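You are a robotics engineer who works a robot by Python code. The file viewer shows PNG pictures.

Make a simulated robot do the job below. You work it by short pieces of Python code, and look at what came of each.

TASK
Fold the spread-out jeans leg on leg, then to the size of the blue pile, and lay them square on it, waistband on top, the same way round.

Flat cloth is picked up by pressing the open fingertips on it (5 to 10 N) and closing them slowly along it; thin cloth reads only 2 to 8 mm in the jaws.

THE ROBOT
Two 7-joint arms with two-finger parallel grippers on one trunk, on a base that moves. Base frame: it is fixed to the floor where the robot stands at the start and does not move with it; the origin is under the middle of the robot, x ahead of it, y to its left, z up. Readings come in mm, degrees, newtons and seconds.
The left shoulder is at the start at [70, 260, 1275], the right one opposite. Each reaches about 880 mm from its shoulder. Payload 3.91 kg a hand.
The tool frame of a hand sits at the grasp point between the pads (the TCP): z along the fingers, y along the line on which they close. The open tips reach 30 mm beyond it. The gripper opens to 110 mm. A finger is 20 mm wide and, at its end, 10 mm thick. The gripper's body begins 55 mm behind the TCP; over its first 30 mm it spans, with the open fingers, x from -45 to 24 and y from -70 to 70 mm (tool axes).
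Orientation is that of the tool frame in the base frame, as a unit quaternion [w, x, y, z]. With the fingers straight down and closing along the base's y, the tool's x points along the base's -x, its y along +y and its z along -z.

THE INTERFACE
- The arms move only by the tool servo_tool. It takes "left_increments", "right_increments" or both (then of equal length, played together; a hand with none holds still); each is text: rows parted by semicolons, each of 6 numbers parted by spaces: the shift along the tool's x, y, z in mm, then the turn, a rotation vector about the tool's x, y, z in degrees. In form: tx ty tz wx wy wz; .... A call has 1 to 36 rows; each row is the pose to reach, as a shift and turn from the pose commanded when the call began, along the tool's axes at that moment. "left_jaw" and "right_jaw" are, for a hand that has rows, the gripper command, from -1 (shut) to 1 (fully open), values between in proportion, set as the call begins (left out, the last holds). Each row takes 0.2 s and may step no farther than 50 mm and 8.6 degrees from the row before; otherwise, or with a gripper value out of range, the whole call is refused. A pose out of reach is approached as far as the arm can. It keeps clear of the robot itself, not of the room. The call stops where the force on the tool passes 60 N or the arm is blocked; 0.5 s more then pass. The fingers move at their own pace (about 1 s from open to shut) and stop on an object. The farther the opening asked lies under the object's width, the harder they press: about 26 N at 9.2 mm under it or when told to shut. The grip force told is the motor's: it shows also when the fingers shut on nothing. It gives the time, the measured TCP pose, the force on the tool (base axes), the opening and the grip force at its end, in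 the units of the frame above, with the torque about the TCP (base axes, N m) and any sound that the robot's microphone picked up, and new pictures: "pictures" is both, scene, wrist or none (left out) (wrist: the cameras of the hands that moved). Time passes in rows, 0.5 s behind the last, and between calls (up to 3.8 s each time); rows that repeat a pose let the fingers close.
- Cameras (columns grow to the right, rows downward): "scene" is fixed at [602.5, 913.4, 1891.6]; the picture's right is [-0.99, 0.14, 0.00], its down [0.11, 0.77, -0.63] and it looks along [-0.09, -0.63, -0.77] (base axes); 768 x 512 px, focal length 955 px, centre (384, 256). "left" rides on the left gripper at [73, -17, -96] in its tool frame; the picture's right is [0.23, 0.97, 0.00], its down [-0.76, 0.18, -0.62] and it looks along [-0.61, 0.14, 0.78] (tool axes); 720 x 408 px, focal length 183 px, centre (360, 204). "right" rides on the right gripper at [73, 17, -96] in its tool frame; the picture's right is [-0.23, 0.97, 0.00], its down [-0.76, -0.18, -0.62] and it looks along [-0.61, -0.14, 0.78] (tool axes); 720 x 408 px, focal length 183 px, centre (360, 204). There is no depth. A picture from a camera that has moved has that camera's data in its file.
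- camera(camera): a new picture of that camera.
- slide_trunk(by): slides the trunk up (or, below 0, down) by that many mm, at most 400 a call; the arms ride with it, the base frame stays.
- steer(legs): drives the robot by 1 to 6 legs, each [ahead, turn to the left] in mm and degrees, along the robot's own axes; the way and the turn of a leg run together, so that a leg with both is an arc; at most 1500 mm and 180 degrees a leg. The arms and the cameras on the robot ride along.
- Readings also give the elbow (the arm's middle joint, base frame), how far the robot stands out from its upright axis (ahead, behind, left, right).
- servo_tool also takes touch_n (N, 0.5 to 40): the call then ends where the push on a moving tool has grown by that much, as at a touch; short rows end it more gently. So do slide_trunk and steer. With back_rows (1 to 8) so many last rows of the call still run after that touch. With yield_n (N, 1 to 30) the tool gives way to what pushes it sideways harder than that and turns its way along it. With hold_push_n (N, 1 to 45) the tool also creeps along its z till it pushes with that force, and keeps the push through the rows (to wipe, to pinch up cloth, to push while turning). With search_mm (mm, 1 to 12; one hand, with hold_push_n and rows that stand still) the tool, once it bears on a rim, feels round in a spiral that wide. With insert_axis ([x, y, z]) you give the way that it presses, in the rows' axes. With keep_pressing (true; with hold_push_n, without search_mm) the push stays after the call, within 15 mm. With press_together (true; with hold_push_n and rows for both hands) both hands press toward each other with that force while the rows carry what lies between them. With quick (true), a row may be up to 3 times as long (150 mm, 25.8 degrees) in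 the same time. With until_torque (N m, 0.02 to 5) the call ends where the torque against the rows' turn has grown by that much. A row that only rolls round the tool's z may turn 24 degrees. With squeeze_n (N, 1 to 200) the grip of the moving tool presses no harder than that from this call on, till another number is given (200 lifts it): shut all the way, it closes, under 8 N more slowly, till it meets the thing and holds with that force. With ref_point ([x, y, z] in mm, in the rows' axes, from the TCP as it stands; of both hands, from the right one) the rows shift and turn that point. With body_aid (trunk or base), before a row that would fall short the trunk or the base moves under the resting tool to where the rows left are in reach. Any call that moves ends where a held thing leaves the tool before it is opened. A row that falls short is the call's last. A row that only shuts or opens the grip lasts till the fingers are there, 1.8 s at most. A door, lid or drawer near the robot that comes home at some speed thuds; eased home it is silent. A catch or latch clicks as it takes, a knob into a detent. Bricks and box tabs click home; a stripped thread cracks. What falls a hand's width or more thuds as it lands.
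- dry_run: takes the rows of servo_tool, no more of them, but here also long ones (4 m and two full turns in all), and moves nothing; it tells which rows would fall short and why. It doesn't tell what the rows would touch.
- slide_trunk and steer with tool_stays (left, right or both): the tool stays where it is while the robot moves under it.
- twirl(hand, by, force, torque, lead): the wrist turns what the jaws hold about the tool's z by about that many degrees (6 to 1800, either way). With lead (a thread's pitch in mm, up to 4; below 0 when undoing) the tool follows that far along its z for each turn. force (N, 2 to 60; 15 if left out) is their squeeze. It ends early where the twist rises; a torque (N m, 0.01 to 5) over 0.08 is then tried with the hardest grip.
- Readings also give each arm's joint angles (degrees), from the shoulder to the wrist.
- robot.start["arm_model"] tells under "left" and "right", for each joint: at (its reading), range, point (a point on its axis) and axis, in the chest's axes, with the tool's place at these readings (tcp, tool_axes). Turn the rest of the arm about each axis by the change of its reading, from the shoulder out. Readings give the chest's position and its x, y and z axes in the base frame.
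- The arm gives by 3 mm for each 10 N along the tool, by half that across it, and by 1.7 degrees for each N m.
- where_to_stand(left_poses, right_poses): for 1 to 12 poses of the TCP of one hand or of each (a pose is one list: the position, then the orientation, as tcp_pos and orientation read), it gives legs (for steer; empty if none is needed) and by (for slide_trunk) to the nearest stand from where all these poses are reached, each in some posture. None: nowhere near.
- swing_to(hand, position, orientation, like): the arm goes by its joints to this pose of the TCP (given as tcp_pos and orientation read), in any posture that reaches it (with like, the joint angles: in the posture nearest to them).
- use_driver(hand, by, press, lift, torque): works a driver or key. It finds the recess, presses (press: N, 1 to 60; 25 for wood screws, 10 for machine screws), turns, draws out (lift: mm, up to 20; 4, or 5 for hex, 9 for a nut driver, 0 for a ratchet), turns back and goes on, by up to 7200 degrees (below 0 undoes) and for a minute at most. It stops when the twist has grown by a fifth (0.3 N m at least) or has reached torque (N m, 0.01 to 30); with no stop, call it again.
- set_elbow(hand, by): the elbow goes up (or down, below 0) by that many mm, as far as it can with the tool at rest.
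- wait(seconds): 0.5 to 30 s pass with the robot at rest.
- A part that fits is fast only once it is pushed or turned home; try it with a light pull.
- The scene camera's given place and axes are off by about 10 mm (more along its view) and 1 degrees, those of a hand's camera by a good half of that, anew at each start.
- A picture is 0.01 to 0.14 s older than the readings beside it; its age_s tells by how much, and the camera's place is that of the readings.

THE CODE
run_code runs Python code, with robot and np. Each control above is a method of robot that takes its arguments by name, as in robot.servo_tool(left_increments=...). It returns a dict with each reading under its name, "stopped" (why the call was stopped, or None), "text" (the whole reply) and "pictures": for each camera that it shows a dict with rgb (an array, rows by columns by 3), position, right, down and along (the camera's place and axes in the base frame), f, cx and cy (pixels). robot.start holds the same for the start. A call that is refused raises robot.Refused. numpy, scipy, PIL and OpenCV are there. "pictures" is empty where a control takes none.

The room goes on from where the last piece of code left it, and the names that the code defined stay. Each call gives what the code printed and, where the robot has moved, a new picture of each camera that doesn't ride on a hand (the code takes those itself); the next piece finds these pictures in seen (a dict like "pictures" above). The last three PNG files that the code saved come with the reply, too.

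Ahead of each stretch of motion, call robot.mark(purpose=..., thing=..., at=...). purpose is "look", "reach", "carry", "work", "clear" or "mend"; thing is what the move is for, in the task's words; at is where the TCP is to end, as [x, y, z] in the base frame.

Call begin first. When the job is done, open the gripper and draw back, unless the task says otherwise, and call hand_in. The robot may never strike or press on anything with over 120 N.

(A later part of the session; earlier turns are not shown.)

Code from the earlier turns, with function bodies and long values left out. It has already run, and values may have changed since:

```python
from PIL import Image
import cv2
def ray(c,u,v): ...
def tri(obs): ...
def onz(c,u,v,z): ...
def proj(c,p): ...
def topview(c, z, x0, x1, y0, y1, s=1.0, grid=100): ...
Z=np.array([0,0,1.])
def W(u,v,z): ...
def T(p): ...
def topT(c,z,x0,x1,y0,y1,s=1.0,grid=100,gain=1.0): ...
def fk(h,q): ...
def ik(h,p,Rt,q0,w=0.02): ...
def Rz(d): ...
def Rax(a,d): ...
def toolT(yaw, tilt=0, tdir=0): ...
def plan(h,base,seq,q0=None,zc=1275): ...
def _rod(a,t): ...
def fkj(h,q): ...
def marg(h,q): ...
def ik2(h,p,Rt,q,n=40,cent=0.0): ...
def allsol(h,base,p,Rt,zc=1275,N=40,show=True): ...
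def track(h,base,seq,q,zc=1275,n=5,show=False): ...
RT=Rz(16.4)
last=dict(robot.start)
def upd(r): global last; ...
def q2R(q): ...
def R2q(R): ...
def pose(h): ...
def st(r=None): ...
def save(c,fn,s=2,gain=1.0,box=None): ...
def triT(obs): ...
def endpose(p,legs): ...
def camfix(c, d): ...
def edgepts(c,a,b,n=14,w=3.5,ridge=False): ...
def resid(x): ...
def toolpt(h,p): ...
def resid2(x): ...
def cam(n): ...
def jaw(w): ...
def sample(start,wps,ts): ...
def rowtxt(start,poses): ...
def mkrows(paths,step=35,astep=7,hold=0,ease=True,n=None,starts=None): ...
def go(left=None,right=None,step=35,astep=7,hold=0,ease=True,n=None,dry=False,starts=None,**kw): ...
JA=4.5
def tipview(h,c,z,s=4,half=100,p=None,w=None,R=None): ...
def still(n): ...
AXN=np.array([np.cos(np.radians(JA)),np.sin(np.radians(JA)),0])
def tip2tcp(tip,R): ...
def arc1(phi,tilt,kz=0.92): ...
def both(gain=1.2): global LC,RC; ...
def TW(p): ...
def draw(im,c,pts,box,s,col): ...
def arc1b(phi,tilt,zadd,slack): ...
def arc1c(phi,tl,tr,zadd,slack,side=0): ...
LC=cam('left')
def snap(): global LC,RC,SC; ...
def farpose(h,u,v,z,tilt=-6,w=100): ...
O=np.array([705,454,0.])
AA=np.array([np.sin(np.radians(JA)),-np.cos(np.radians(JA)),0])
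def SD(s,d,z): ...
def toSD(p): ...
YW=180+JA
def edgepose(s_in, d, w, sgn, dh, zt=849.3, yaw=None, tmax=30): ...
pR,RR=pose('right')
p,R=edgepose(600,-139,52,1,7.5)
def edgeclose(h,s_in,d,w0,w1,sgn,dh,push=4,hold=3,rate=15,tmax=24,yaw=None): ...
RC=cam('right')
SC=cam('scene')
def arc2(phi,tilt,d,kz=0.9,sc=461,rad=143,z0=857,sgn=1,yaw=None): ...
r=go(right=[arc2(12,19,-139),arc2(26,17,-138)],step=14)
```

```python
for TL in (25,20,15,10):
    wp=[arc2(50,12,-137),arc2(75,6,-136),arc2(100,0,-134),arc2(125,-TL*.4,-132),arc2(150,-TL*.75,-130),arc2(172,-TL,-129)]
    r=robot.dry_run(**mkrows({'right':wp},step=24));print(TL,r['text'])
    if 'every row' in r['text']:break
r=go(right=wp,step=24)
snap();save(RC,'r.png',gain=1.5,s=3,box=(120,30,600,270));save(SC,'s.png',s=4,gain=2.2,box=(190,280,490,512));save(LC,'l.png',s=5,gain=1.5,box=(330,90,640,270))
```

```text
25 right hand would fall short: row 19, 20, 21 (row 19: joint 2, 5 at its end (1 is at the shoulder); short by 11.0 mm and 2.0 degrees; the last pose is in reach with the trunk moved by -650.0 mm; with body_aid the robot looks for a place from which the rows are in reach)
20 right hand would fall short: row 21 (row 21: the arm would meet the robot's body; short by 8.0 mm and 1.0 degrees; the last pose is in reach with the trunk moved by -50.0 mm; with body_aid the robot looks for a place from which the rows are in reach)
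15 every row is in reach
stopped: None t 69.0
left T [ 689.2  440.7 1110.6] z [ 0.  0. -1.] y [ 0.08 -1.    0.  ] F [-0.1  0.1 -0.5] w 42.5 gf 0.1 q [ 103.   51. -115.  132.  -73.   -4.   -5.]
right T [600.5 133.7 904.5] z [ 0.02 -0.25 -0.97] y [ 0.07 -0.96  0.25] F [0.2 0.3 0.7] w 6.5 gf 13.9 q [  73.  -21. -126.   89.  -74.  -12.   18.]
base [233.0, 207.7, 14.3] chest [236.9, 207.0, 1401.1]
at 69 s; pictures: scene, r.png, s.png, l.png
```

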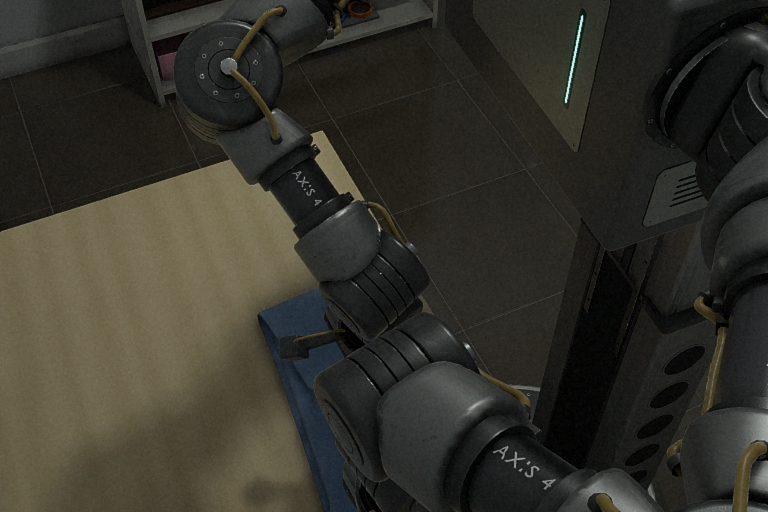

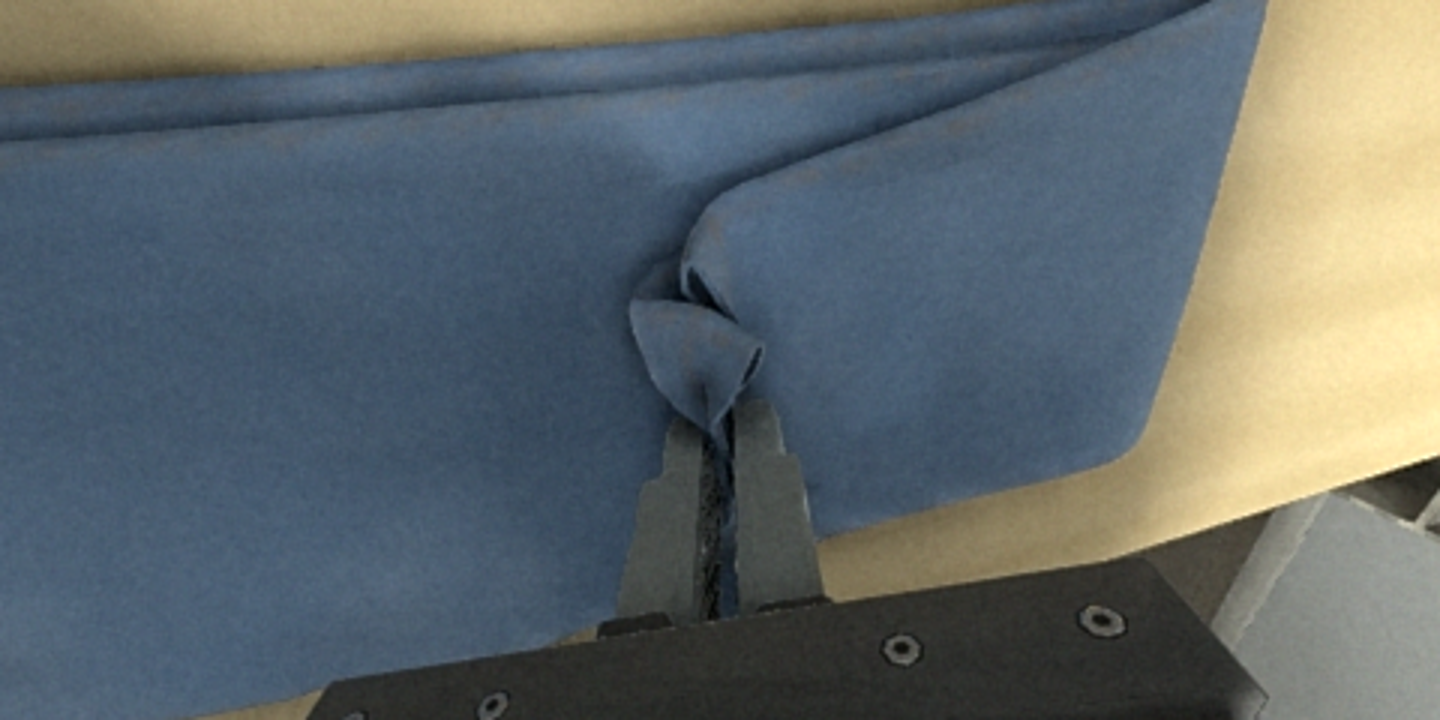

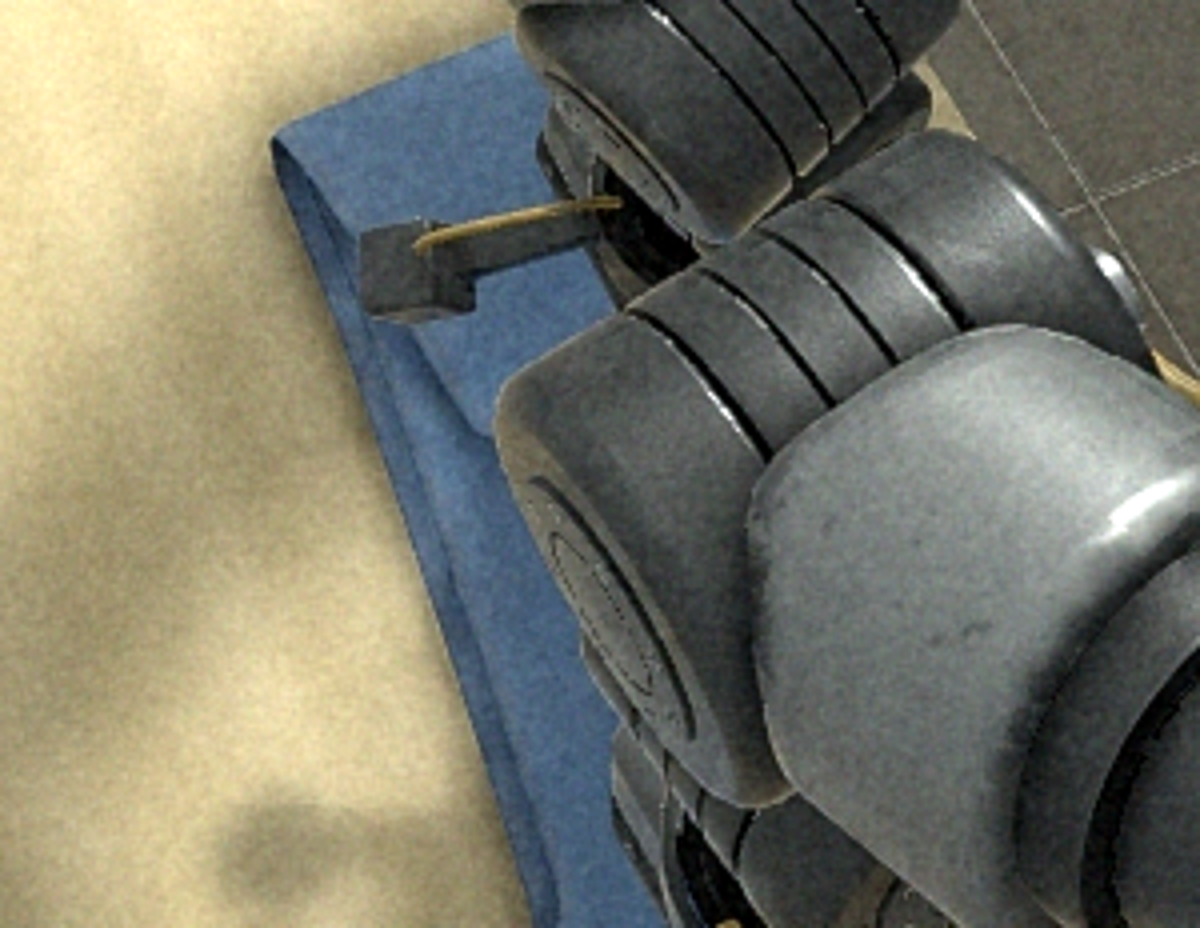

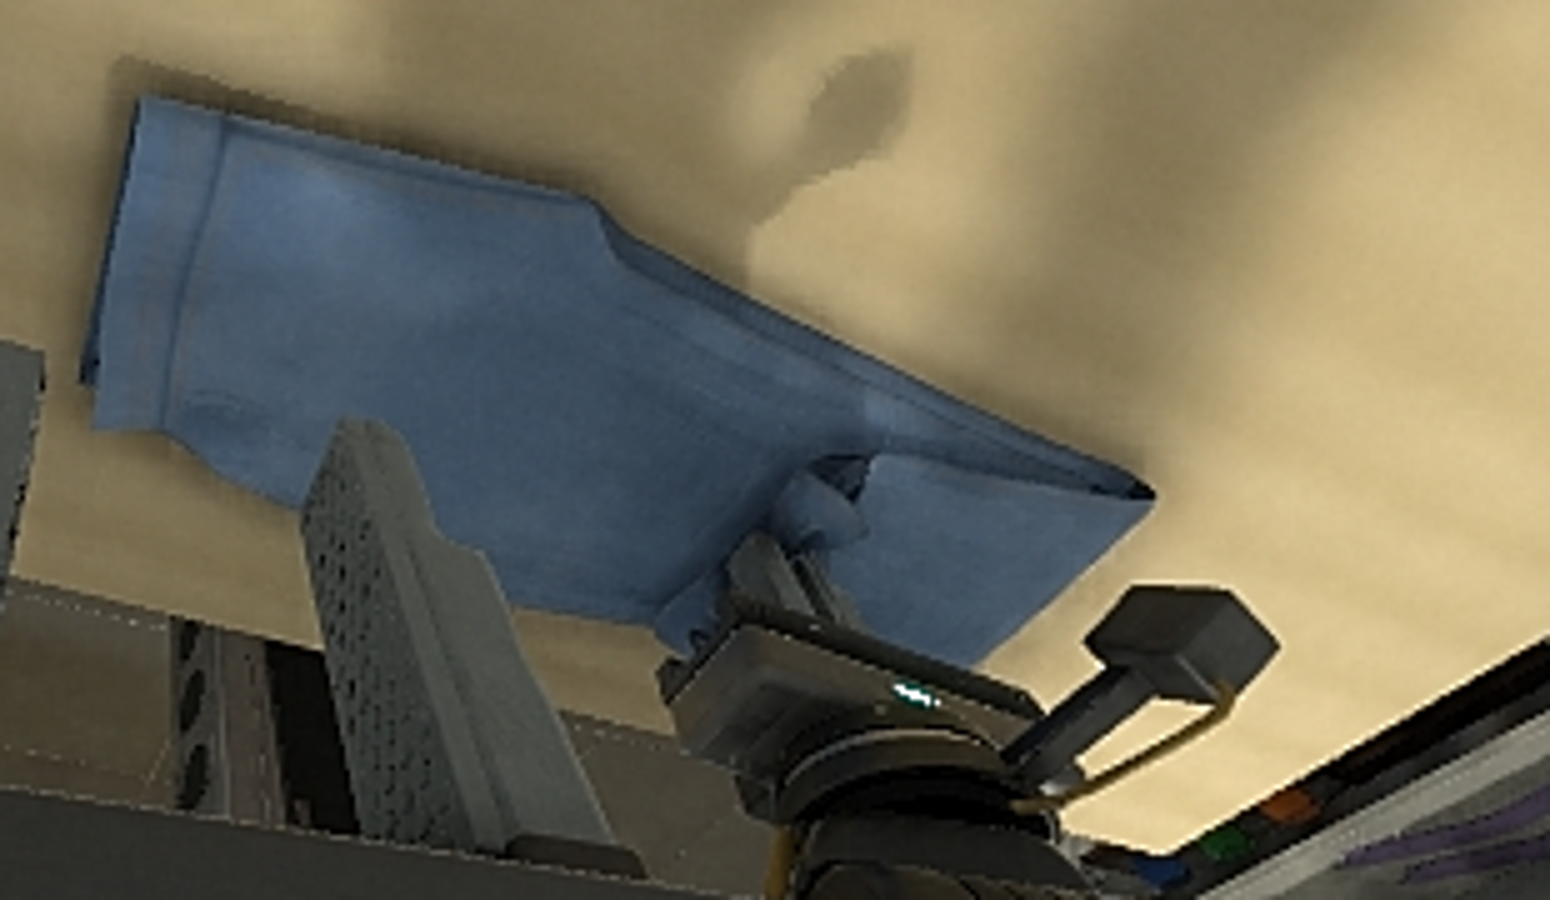

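```python
def topSD(c,z,s0,s1,d0,d1,s=2,grid=50,gain=1.4):
    # picture: up = +d, right = +s
    ss=np.arange(s0,s1,1/s);dd=np.arange(d1,d0,-1/s);D_,S_=np.meshgrid(dd,ss,indexing='ij')
    P=(O+S_[...,None]*AA+D_[...,None]*AXN+Z*z)@RT.T
    uv,zz=proj(c,P);uv[zz<=0]=-100;uv-=0.5
    im=cv2.remap(np.clip(c['rgb']*gain,0,255).astype(np.uint8),uv[...,0].astype(np.float32),uv[...,1].astype(np.float32),cv2.INTER_CUBIC)
    ov=im.copy()
    for x in range(int(np.ceil(d0/grid)*grid),int(d1),grid): r=int((d1-x)*s);cv2.line(ov,(0,r),(im.shape[1],r),(255,255,255),1)
    for x in range(int(np.ceil(s0/grid)*grid),int(s1),grid): r=int((x-s0)*s);cv2.line(ov,(r,0),(r,im.shape[0]),(255,255,255),1)
    im=cv2.addWeighted(ov,0.25,im,0.75,0)
    for x in range(int(np.ceil(d0/grid)*grid),int(d1),grid): cv2.putText(im,str(x),(2,int((d1-x)*s)-2),0,0.45,(255,255,0),1)
    for x in range(int(np.ceil(s0/grid)*grid),int(s1),grid): cv2.putText(im,str(x),(int((x-s0)*s)+2,12),0,0.45,(255,255,0),1)
    return im
Image.fromarray(np.vstack([topSD(LC,862,-40,540,-230,30,2.5),topSD(RC,866,-40,540,-230,30,2.5)])).save('t.png')
print(toSD(triT([(LC,330+1155/5,90+495/5),(SC,190+272/4,280+143/4)])[0]))
```

```text
[460.5 -62.3 870. ]
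at 69 s; pictures: t.png
```

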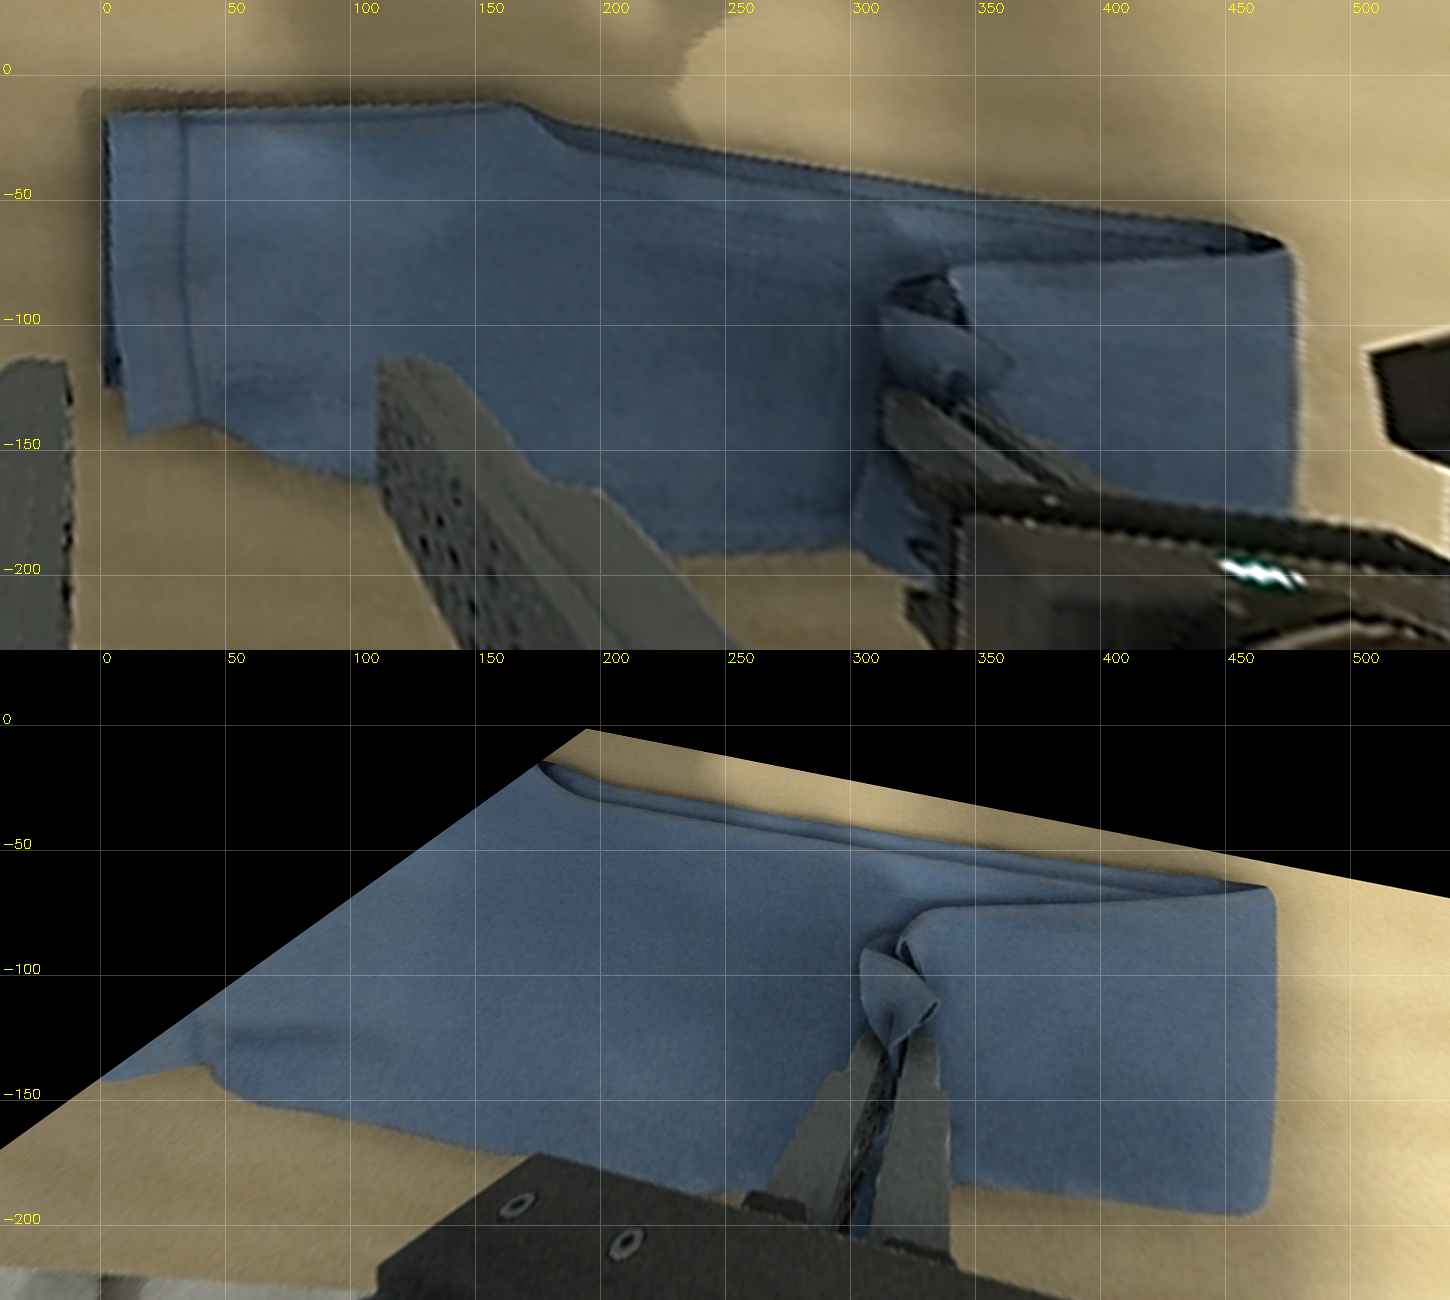

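```python
def tipp(s,d,z,tilt=0,sgn=1,yaw=None):
    R=toolT(YW if yaw is None else yaw,tilt,JA+90*sgn);return (tip2tcp(SD(s,d,z),R),R)
r=go(right=[tipp(296,-128,874,-5)],step=8,astep=3)
snap();save(RC,'r.png',gain=1.5,s=3,box=(120,30,600,270))
Image.fromarray(np.vstack([topSD(LC,866,-40,540,-230,30,2.5),topSD(RC,866,-40,540,-230,30,2.5)])).save('t.png')
```

```text
stopped: None t 70.1
left T [ 689.1  440.1 1110.8] z [ 0.  0. -1.] y [ 0.08 -1.    0.  ] F [-0.2  0.2 -0.6] w 42.5 gf 0.0 q [ 103.   51. -115.  132.  -73.   -4.   -5.]
right T [601.  150.8 904.1] z [ 0.01 -0.1  -1.  ] y [ 0.08 -0.99  0.1 ] F [-0.1 -0.9  1. ] w 6.6 gf 14.2 q [  73.  -16. -124.   93.  -68.  -16.   15.]
base [233.0, 207.7, 14.3] chest [237.1, 206.5, 1401.1]
at 70 s; pictures: scene, r.png, t.png
```

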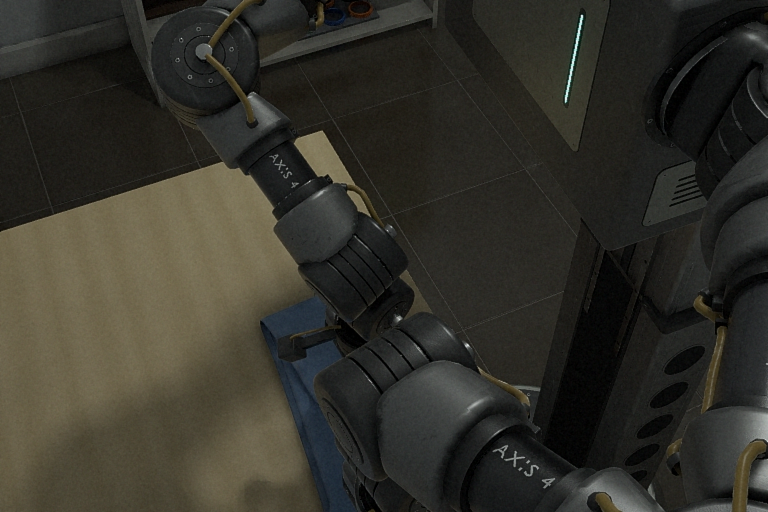

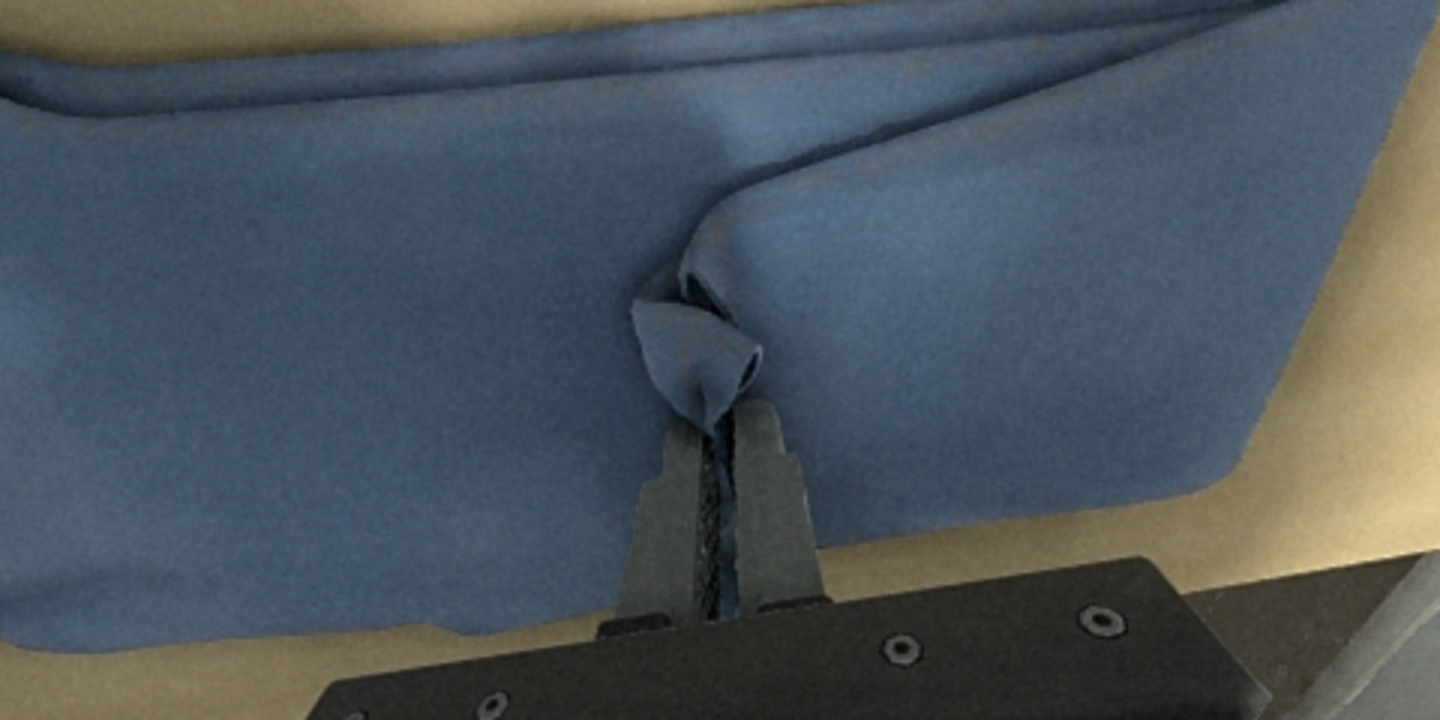

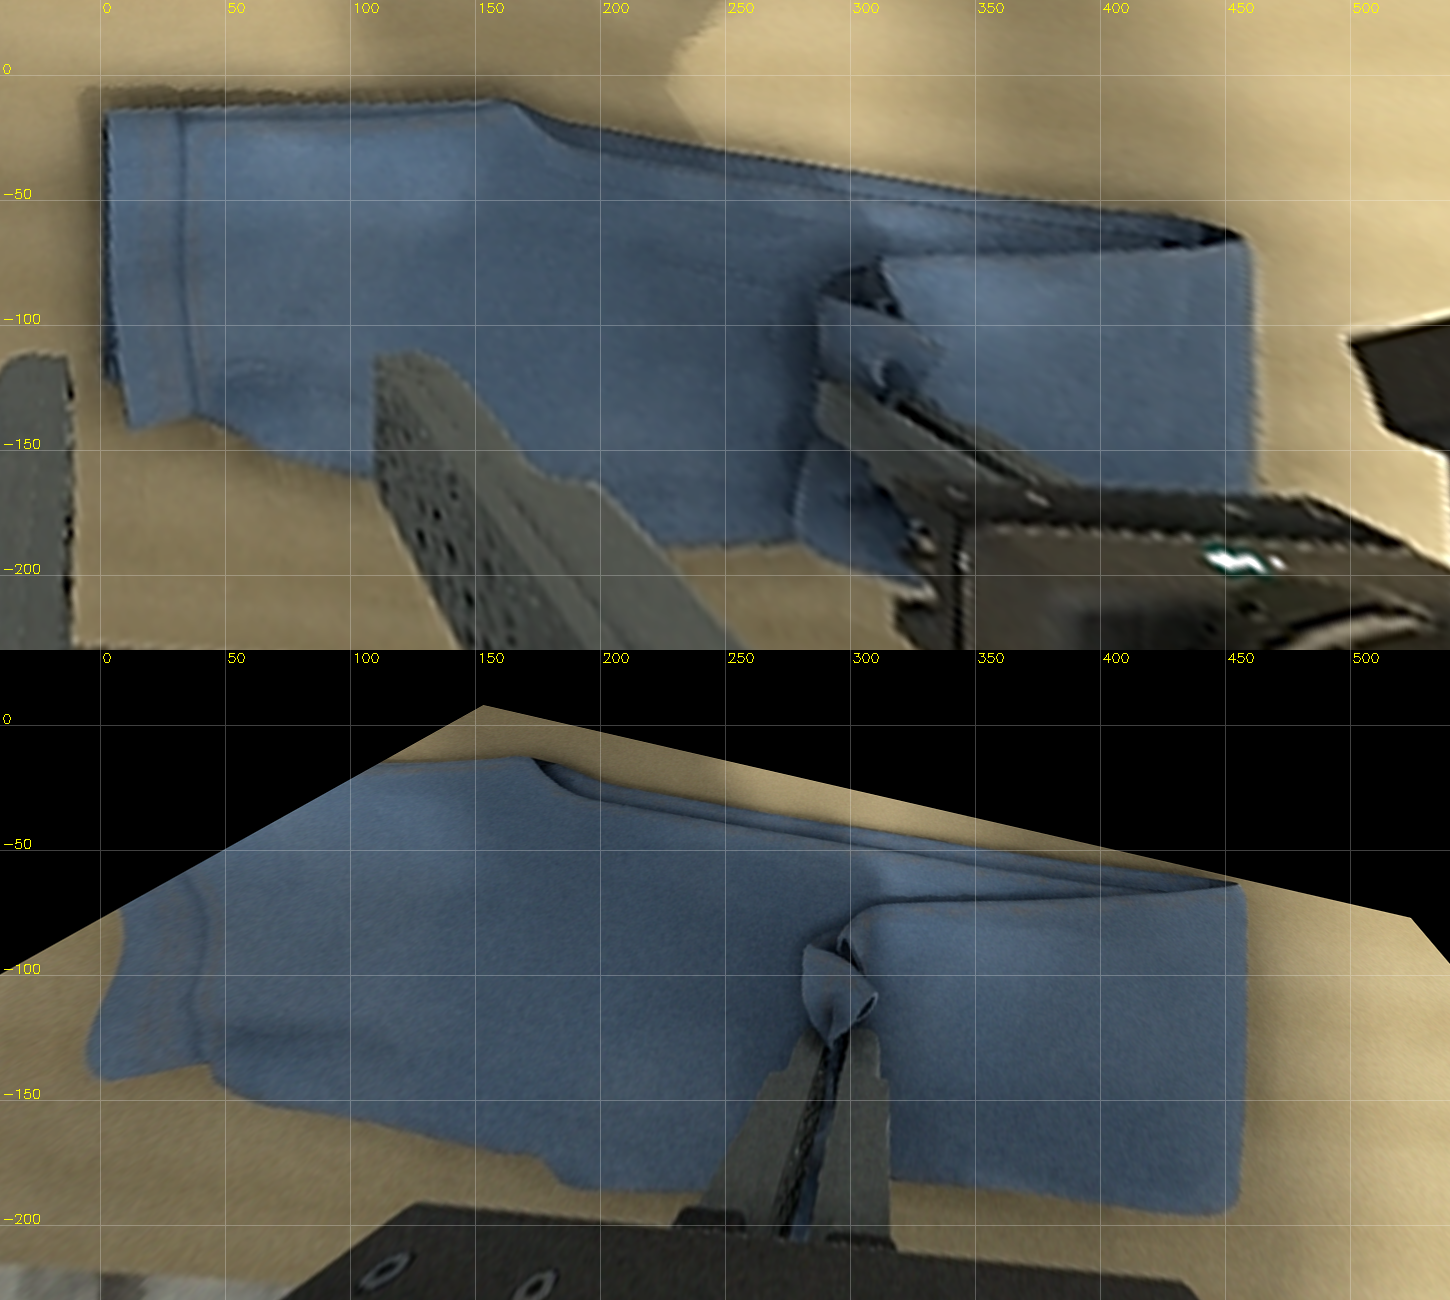

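```python
robot.mark(purpose='clear',thing='jeans hems',at=[float(x) for x in TW(tipp(268,-128,877,0)[0])])
r=go(right=[tipp(268,-128,877,2)],n=2,ease=False,hold=1,right_jaw=jaw(64),squeeze_n=200)
snap();save(RC,'r.png',gain=1.5,s=4,box=(220,50,560,270));save(LC,'l.png',s=6,gain=1.5,box=(400,120,620,260))
```

```text
stopped: None t 71.1
left T [ 689.1  440.6 1110.6] z [ 0.  0. -1.] y [ 0.08 -1.    0.  ] F [ 0.2  0.1 -0.5] w 42.5 gf 0.0 q [ 103.   51. -115.  132.  -73.   -4.   -5.]
right T [598.5 176.3 906.2] z [-0.    0.04 -1.  ] y [ 0.08 -1.   -0.04] F [-0.1  0.  -0.1] w 64.0 gf 0.1 q [  70.  -13. -119.   94.  -65.  -21.   10.]
base [233.0, 207.7, 14.3] chest [237.0, 206.9, 1400.5]
at 71 s; pictures: scene, r.png, l.png
```

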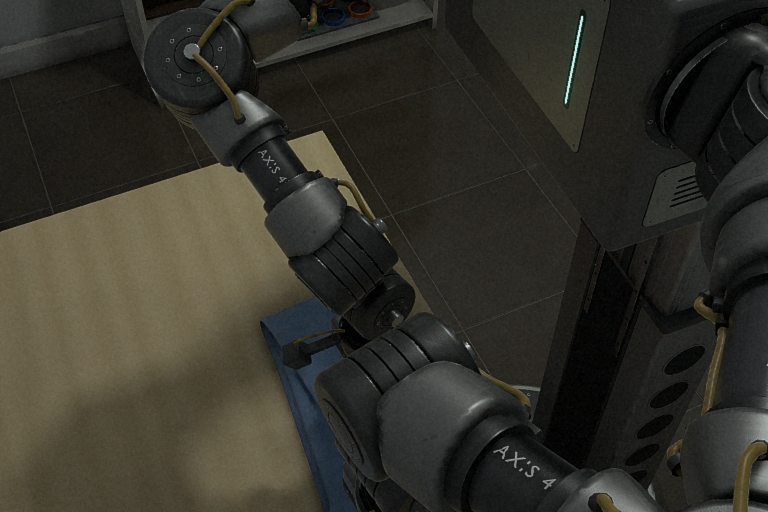

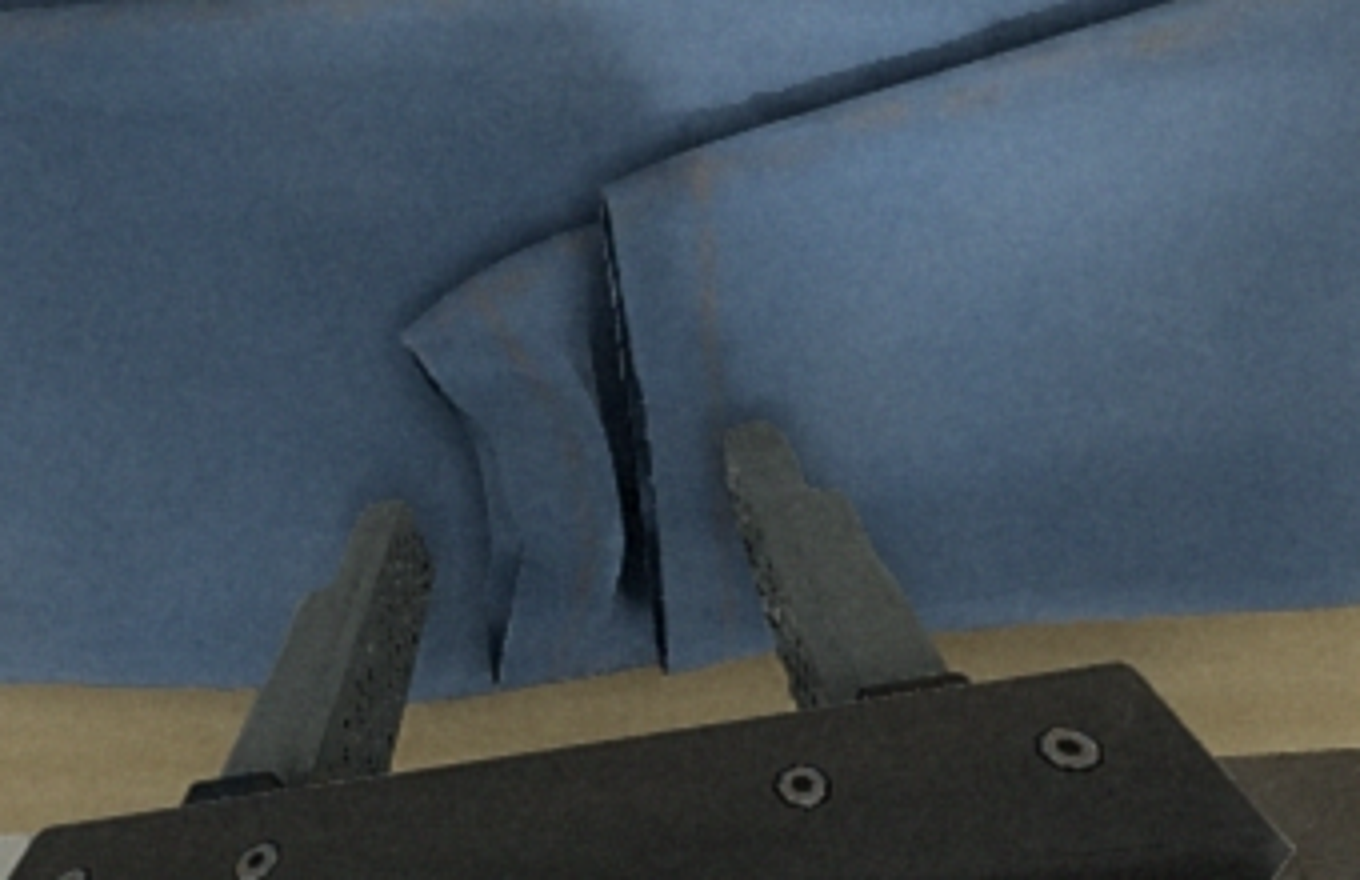

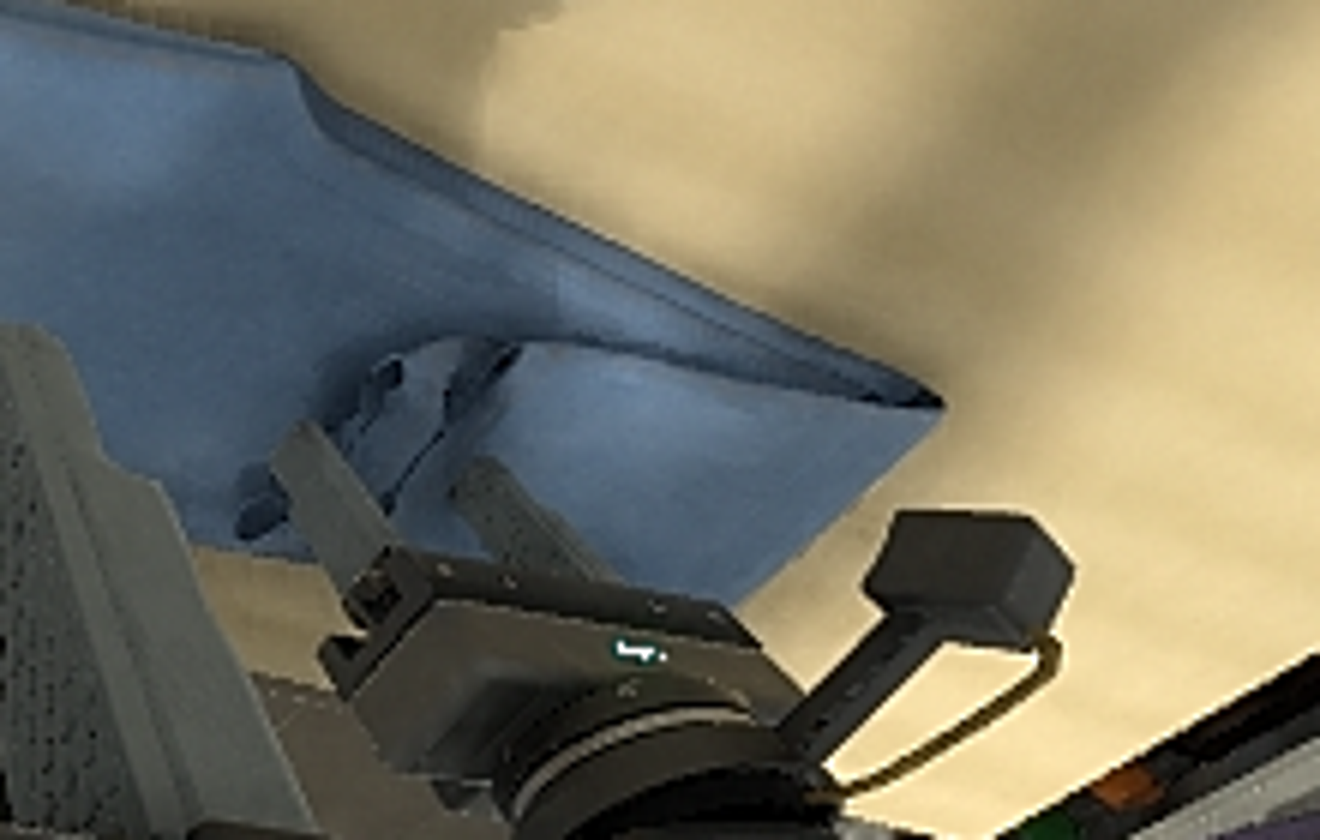

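```python
def seq3(tl,yaw=None):
    return [edgepose(45,-70,52,-1,5.5,850.3,yaw=yaw),edgepose(45,-70,14,-1,5.5,850.3,yaw=yaw),tipp(130,-70,1000,-5,1,yaw),tipp(300,-70,1010,10,1,yaw),tipp(420,-70,882,20,1,yaw),tipp(470,-70,900,25,1,yaw),tipp(445,-100,868,tl,1,yaw),tipp(330,-100,1060,15,1,yaw)]
qL=np.array(last['left_joint angles'])
for hd in (-25,-35,-45,-55):
    for zc in (1250,1325,1400):
        a=track('left',(282,133,hd),seq3(38),[64,48,-112,112,-56,-31,-30+hd],zc,n=4)
        print(hd,zc,' '.join('%.0f/%.0f'%(e,m) for e,m,_ in a),np.round(a[6][2]))
```

```text
-25 1250 36/2 31/2 182/2 165/2 0/12 0/4 58/2 0/4 [  93.  -21. -133.   73.  -82.   38.   29.]
-25 1325 0/9 0/10 152/2 132/2 0/13 0/3 79/2 0/3 [  80.  -21. -138.   59.  -82.   32.   22.]
-25 1400 0/22 0/22 68/2 52/2 0/13 10/2 122/2 1/2 [  65.  -21. -145.   36.  -82.   31.   11.]
-35 1250 36/2 30/2 256/2 250/2 245/2 288/2 343/2 273/2 [-64. 145.  54. 112. -64.  25.  60.]
-35 1325 0/9 0/9 196/2 192/2 0/7 0/15 0/6 8/2 [  84.  -17. -136.   76.  -75.   30.   37.]
-35 1400 0/21 0/21 112/2 111/2 0/16 0/13 0/3 0/6 [  71.  -20. -138.   56.  -79.   26.   26.]
-45 1250 17/2 11/2 251/2 290/2 178/2 211/2 274/2 204/2 [-64. 145.  50. 115. -62.  25.  62.]
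-45 1325 0/10 0/11 227/2 259/2 245/2 269/2 333/2 261/2 [-64. 145.  45. 112. -56.  18.  62.]
-45 1400 0/22 0/23 113/2 149/2 0/7 0/16 0/10 45/2 [  74.   -6. -135.   73.  -74.   21.   39.]
-55 1250 0/4 0/2 241/2 290/2 158/2 139/2 209/2 172/2 [-64. 145.  45. 119. -58.  24.  67.]
-55 1325 0/14 0/15 209/2 297/2 196/2 206/2 276/2 207/2 [-64. 145.  40. 115. -52.  17.  65.]
-55 1400 0/26 0/27 103/2 181/2 16/2 0/17 0/14 120/2 [  74.    7. -132.   86.  -70.   16.   49.]
at 71 s; pictures: none, as the robot has not moved
```

```python
res=[]
for bu in (170,220,270):
  for bv in (-40,40,133):
    for hd in (0,-15,-30,-45):
        a=track('left',(bu,bv,hd),seq3(38),[64,48,-112,112,-56,-31,-30+hd],1400,n=3)
        sc=min((m if e<3 else -e) for e,m,_ in a);res.append((sc,bu,bv,hd,' '.join('%.0f/%.0f'%(e,m) for e,m,_ in a)))
for x in sorted(res,reverse=True)[:12]:print(x)
```

```text
(np.float64(4.5698740494657955), 170, 40, -30, '0/42 0/42 0/14 0/6 0/16 0/12 0/5 0/12')
(np.float64(3.403281303528672), 220, -40, -15, '0/48 0/49 0/15 0/10 0/15 0/11 0/3 0/11')
(np.float64(2.8673854114440473), 170, 133, -45, '0/32 0/33 0/5 0/3 0/17 0/14 0/7 0/11')
(np.float64(2.0), 220, 40, -30, '0/35 0/36 0/6 1/2 0/16 0/14 0/7 0/5')
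(np.float64(2.0), 170, -40, -15, '0/44 0/45 0/15 0/12 0/15 0/10 2/2 0/10')
(np.float64(-3.2614745699389487), 270, -40, -15, '0/41 0/42 0/10 0/4 0/15 0/12 0/4 3/2')
(np.float64(-5.201296197912361), 170, -40, -30, '0/46 0/47 0/21 5/2 0/14 0/14 0/8 0/6')
(np.float64(-18.031642204868607), 170, 40, -45, '0/43 0/44 0/12 18/2 0/13 0/15 0/10 18/2')
(np.float64(-42.794321938658236), 220, -40, -30, '0/44 0/45 0/14 17/2 0/13 0/14 0/9 43/2')
(np.float64(-64.55637432606326), 220, 133, -45, '0/27 0/28 39/2 65/2 0/17 0/15 0/9 0/3')
(np.float64(-72.06648578478915), 270, 40, -30, '0/30 0/31 28/2 72/2 0/13 0/14 0/8 38/2')
(np.float64(-73.49748373927503), 270, 40, -15, '0/32 0/33 0/4 0/3 0/14 0/4 73/2 0/7')
at 71 s; pictures: none, as the robot has not moved
```

```python
pR,RR=pose('right')
p,R=edgepose(46,-70,54,-1,5.5,850.3)
wr=[(pR+[0,-8,55],RR),((610,-20,1030),toolT(YW)),((600,-230,1080),toolT(YW))]
wl=[((670,436,1040),toolT(YW)),(p+[0,0,70],R),(p+[0,0,28],R)]
go(wl,wr,dry=True,step=40)
robot.mark(purpose='reach',thing='jeans waistband',at=[float(x) for x in TW(p)])
r=go(wl,wr,step=40,left_jaw=jaw(54))
snap();save(LC,'l.png',gain=1.4);save(RC,'r.png',gain=1.4)
Image.fromarray(tipview('left',LC,856)).save('t.png')
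```

```text
every row is in reach
stopped: None t 76.6
left T [637.3 431.9 911.3] z [ 0.01 -0.09 -1.  ] y [ 0.07 -0.99  0.09] F [-0.   0.3 -0.2] w 54.5 gf 0.0 q [  72.   51. -121.  118.  -48.  -28.  -26.]
right T [ 601.3 -230.4 1079.9] z [-0.    0.01 -1.  ] y [ 0.09 -1.   -0.01] F [ 0.1 -0.   0.1] w 64.0 gf 0.0 q [ 101.   58. -122.  141.  -70.  -13.  -18.]
base [233.0, 207.7, 14.3] chest [237.4, 207.0, 1400.3]
at 77 s; pictures: scene, l.png, r.png, t.png
```

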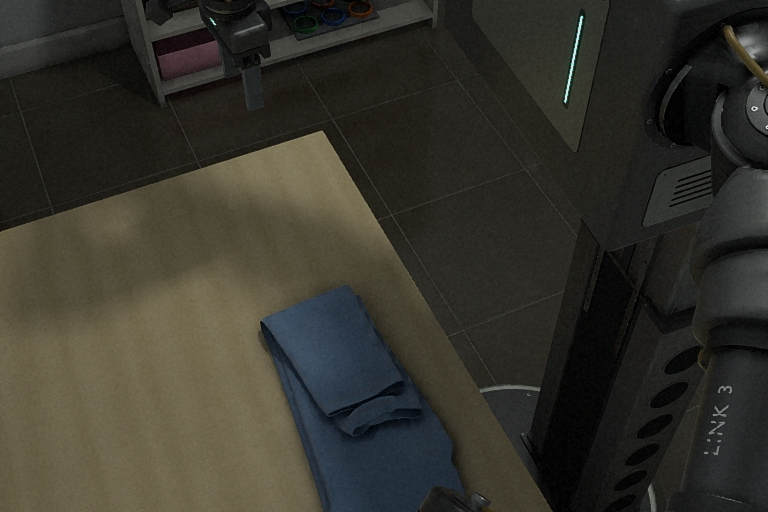

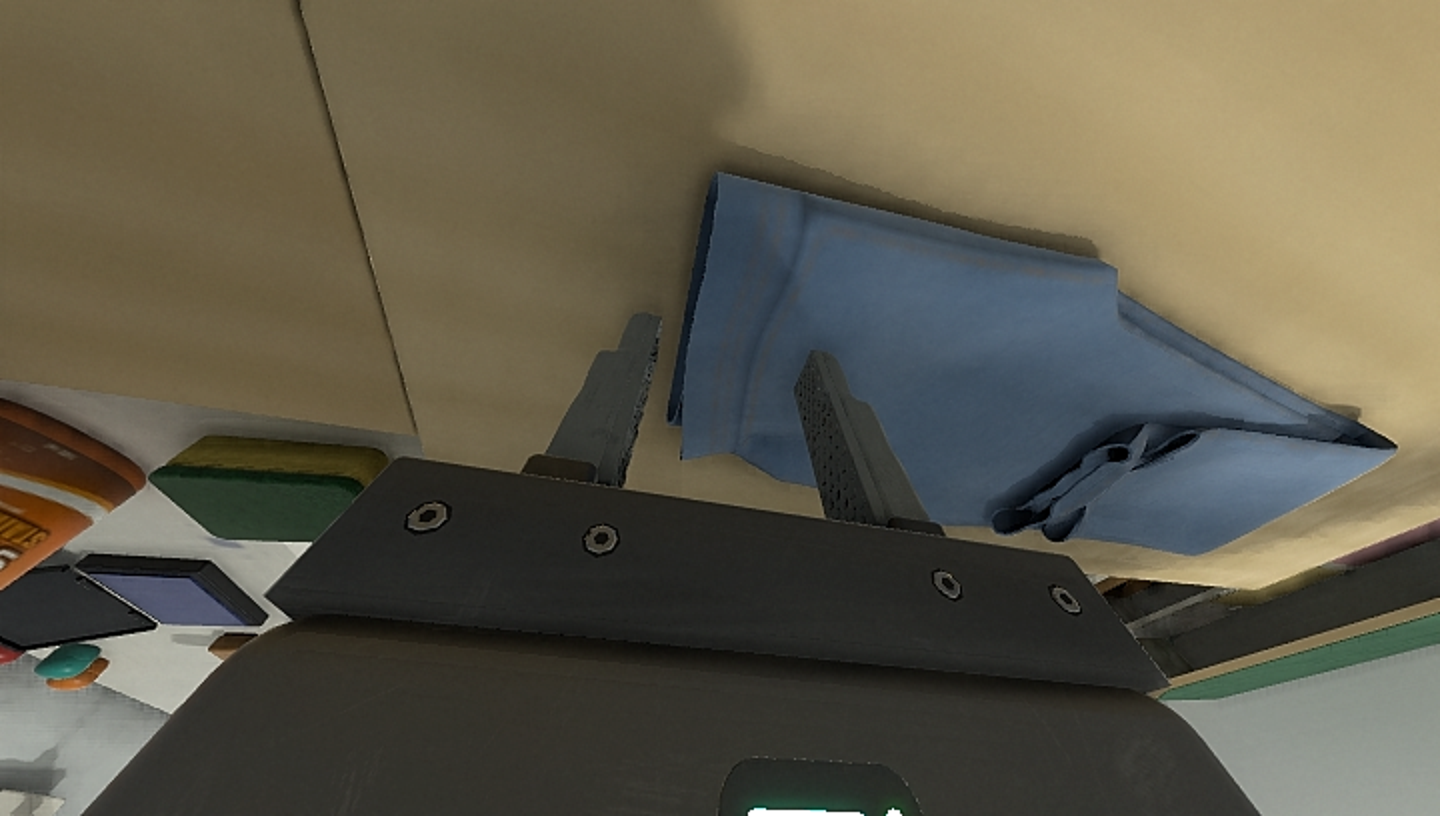

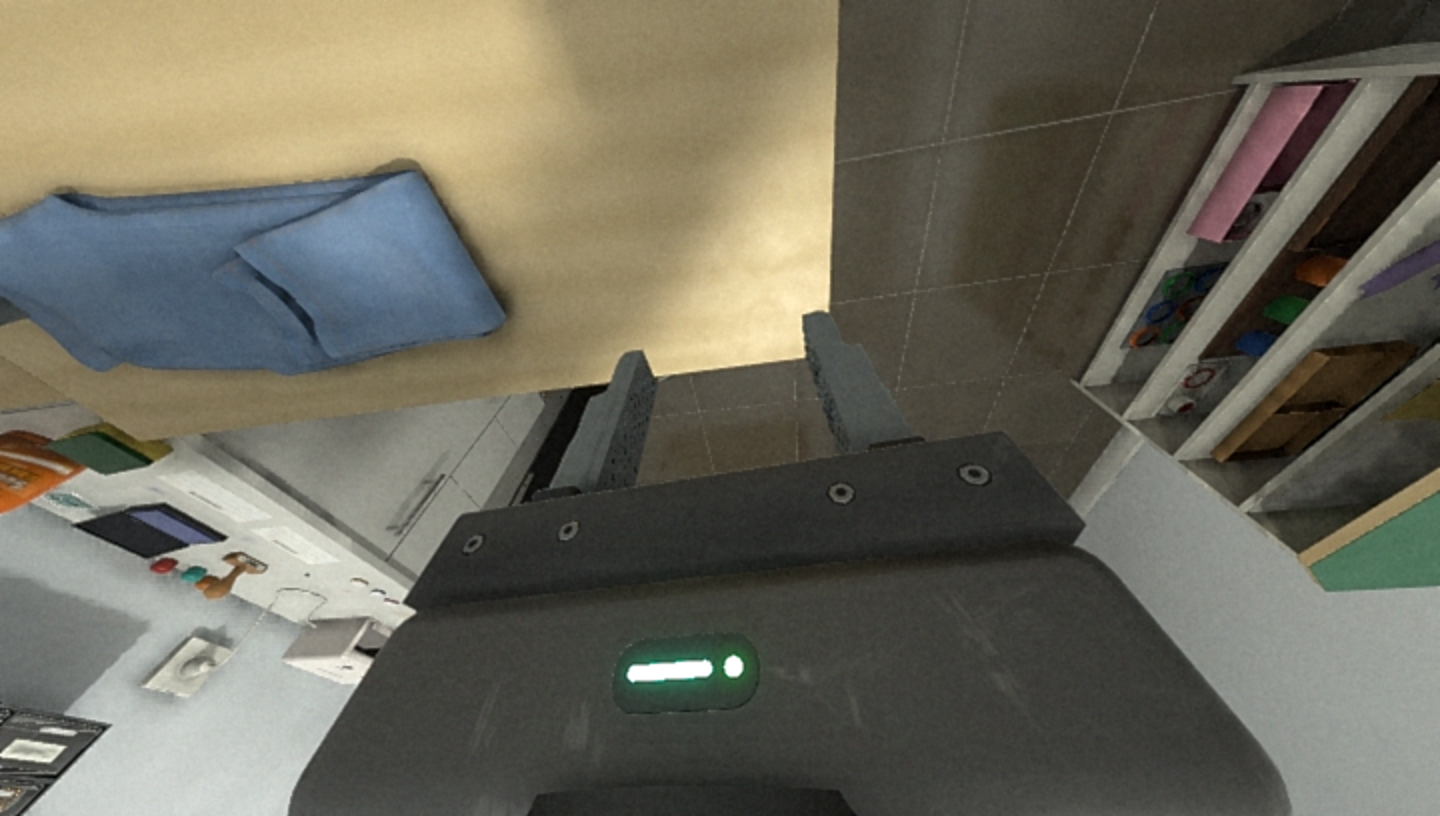

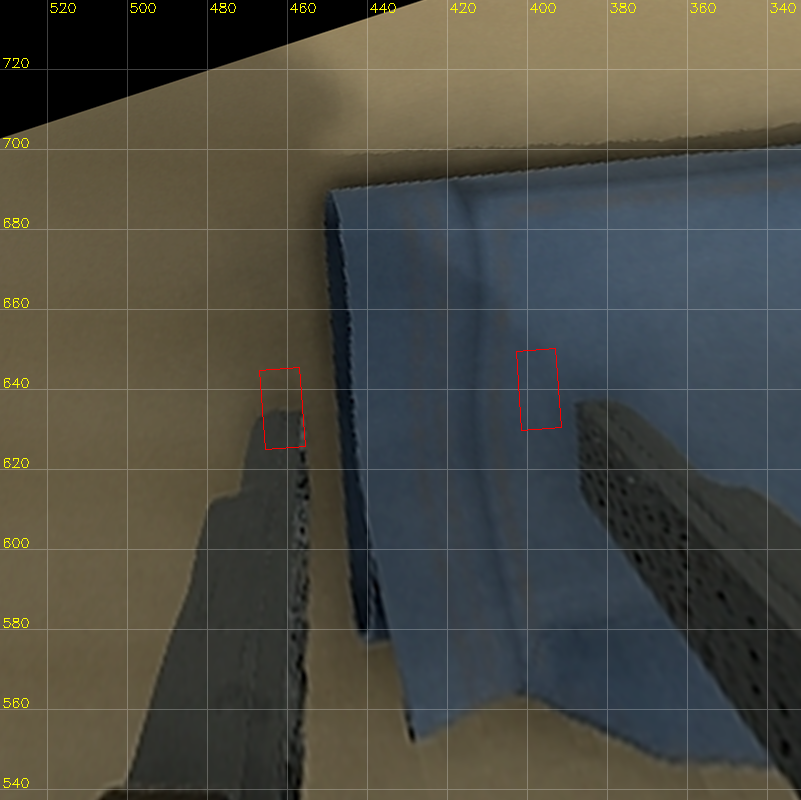

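```python
p,R=edgepose(49,-72,54,-1,5.3,850.3)
r=go(left=[(p+[0,0,3],R)],step=12)
r=upd(robot.servo_tool(left_increments=still(5),hold_push_n=6));st(r)
def lever(h):
    F=RT.T@np.array(last[h+'_wrist_force']);M=RT.T@np.array(last[h+'_moment']);return F,M
print(lever('left'),toSD(pose('left')[0]),toSD(p))
LC=cam('left');save(LC,'l.png',gain=1.5,s=5,box=(240,70,520,250))
```

```text
stopped: None t 77.7
left T [635.1 428.6 886. ] z [ 0.01 -0.09 -1.  ] y [ 0.08 -0.99  0.09] F [-0.2  0.5  0.1] w 54.4 gf 0.1 q [  68.   50. -121.  114.  -44.  -29.  -29.]
right T [ 601.  -230.6 1079.9] z [-0.    0.01 -1.  ] y [ 0.09 -1.   -0.01] F [0.1 0.1 0. ] w 64.0 gf 0.1 q [ 101.   58. -122.  141.  -70.  -13.  -18.]
base [233.0, 207.7, 14.3] chest [237.1, 206.6, 1400.4]
stopped: None t 78.9
left T [635.  428.8 883.1] z [ 0.01 -0.09 -1.  ] y [ 0.08 -0.99  0.09] F [-0.2  1.3  6.1] w 54.4 gf 0.0 q [  68.   49. -121.  114.  -44.  -29.  -29.]
right T [ 600.6 -230.8 1079.9] z [-0.    0.01 -1.  ] y [ 0.09 -1.   -0.01] F [ 0.1 -0.  -0.2] w 64.0 gf 0.1 q [ 101.   58. -122.  141.  -70.  -13.  -18.]
base [233.0, 207.7, 14.3] chest [236.5, 206.1, 1400.4]
(array([-0.23677864,  1.32058164,  6.1       ]), array([-0.00959314,  0.00282341,  0.        ])) [ 19.7 -71.8 883.1] [ 19.5 -72.  883.1]
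at 79 s; pictures: scene, l.png
```

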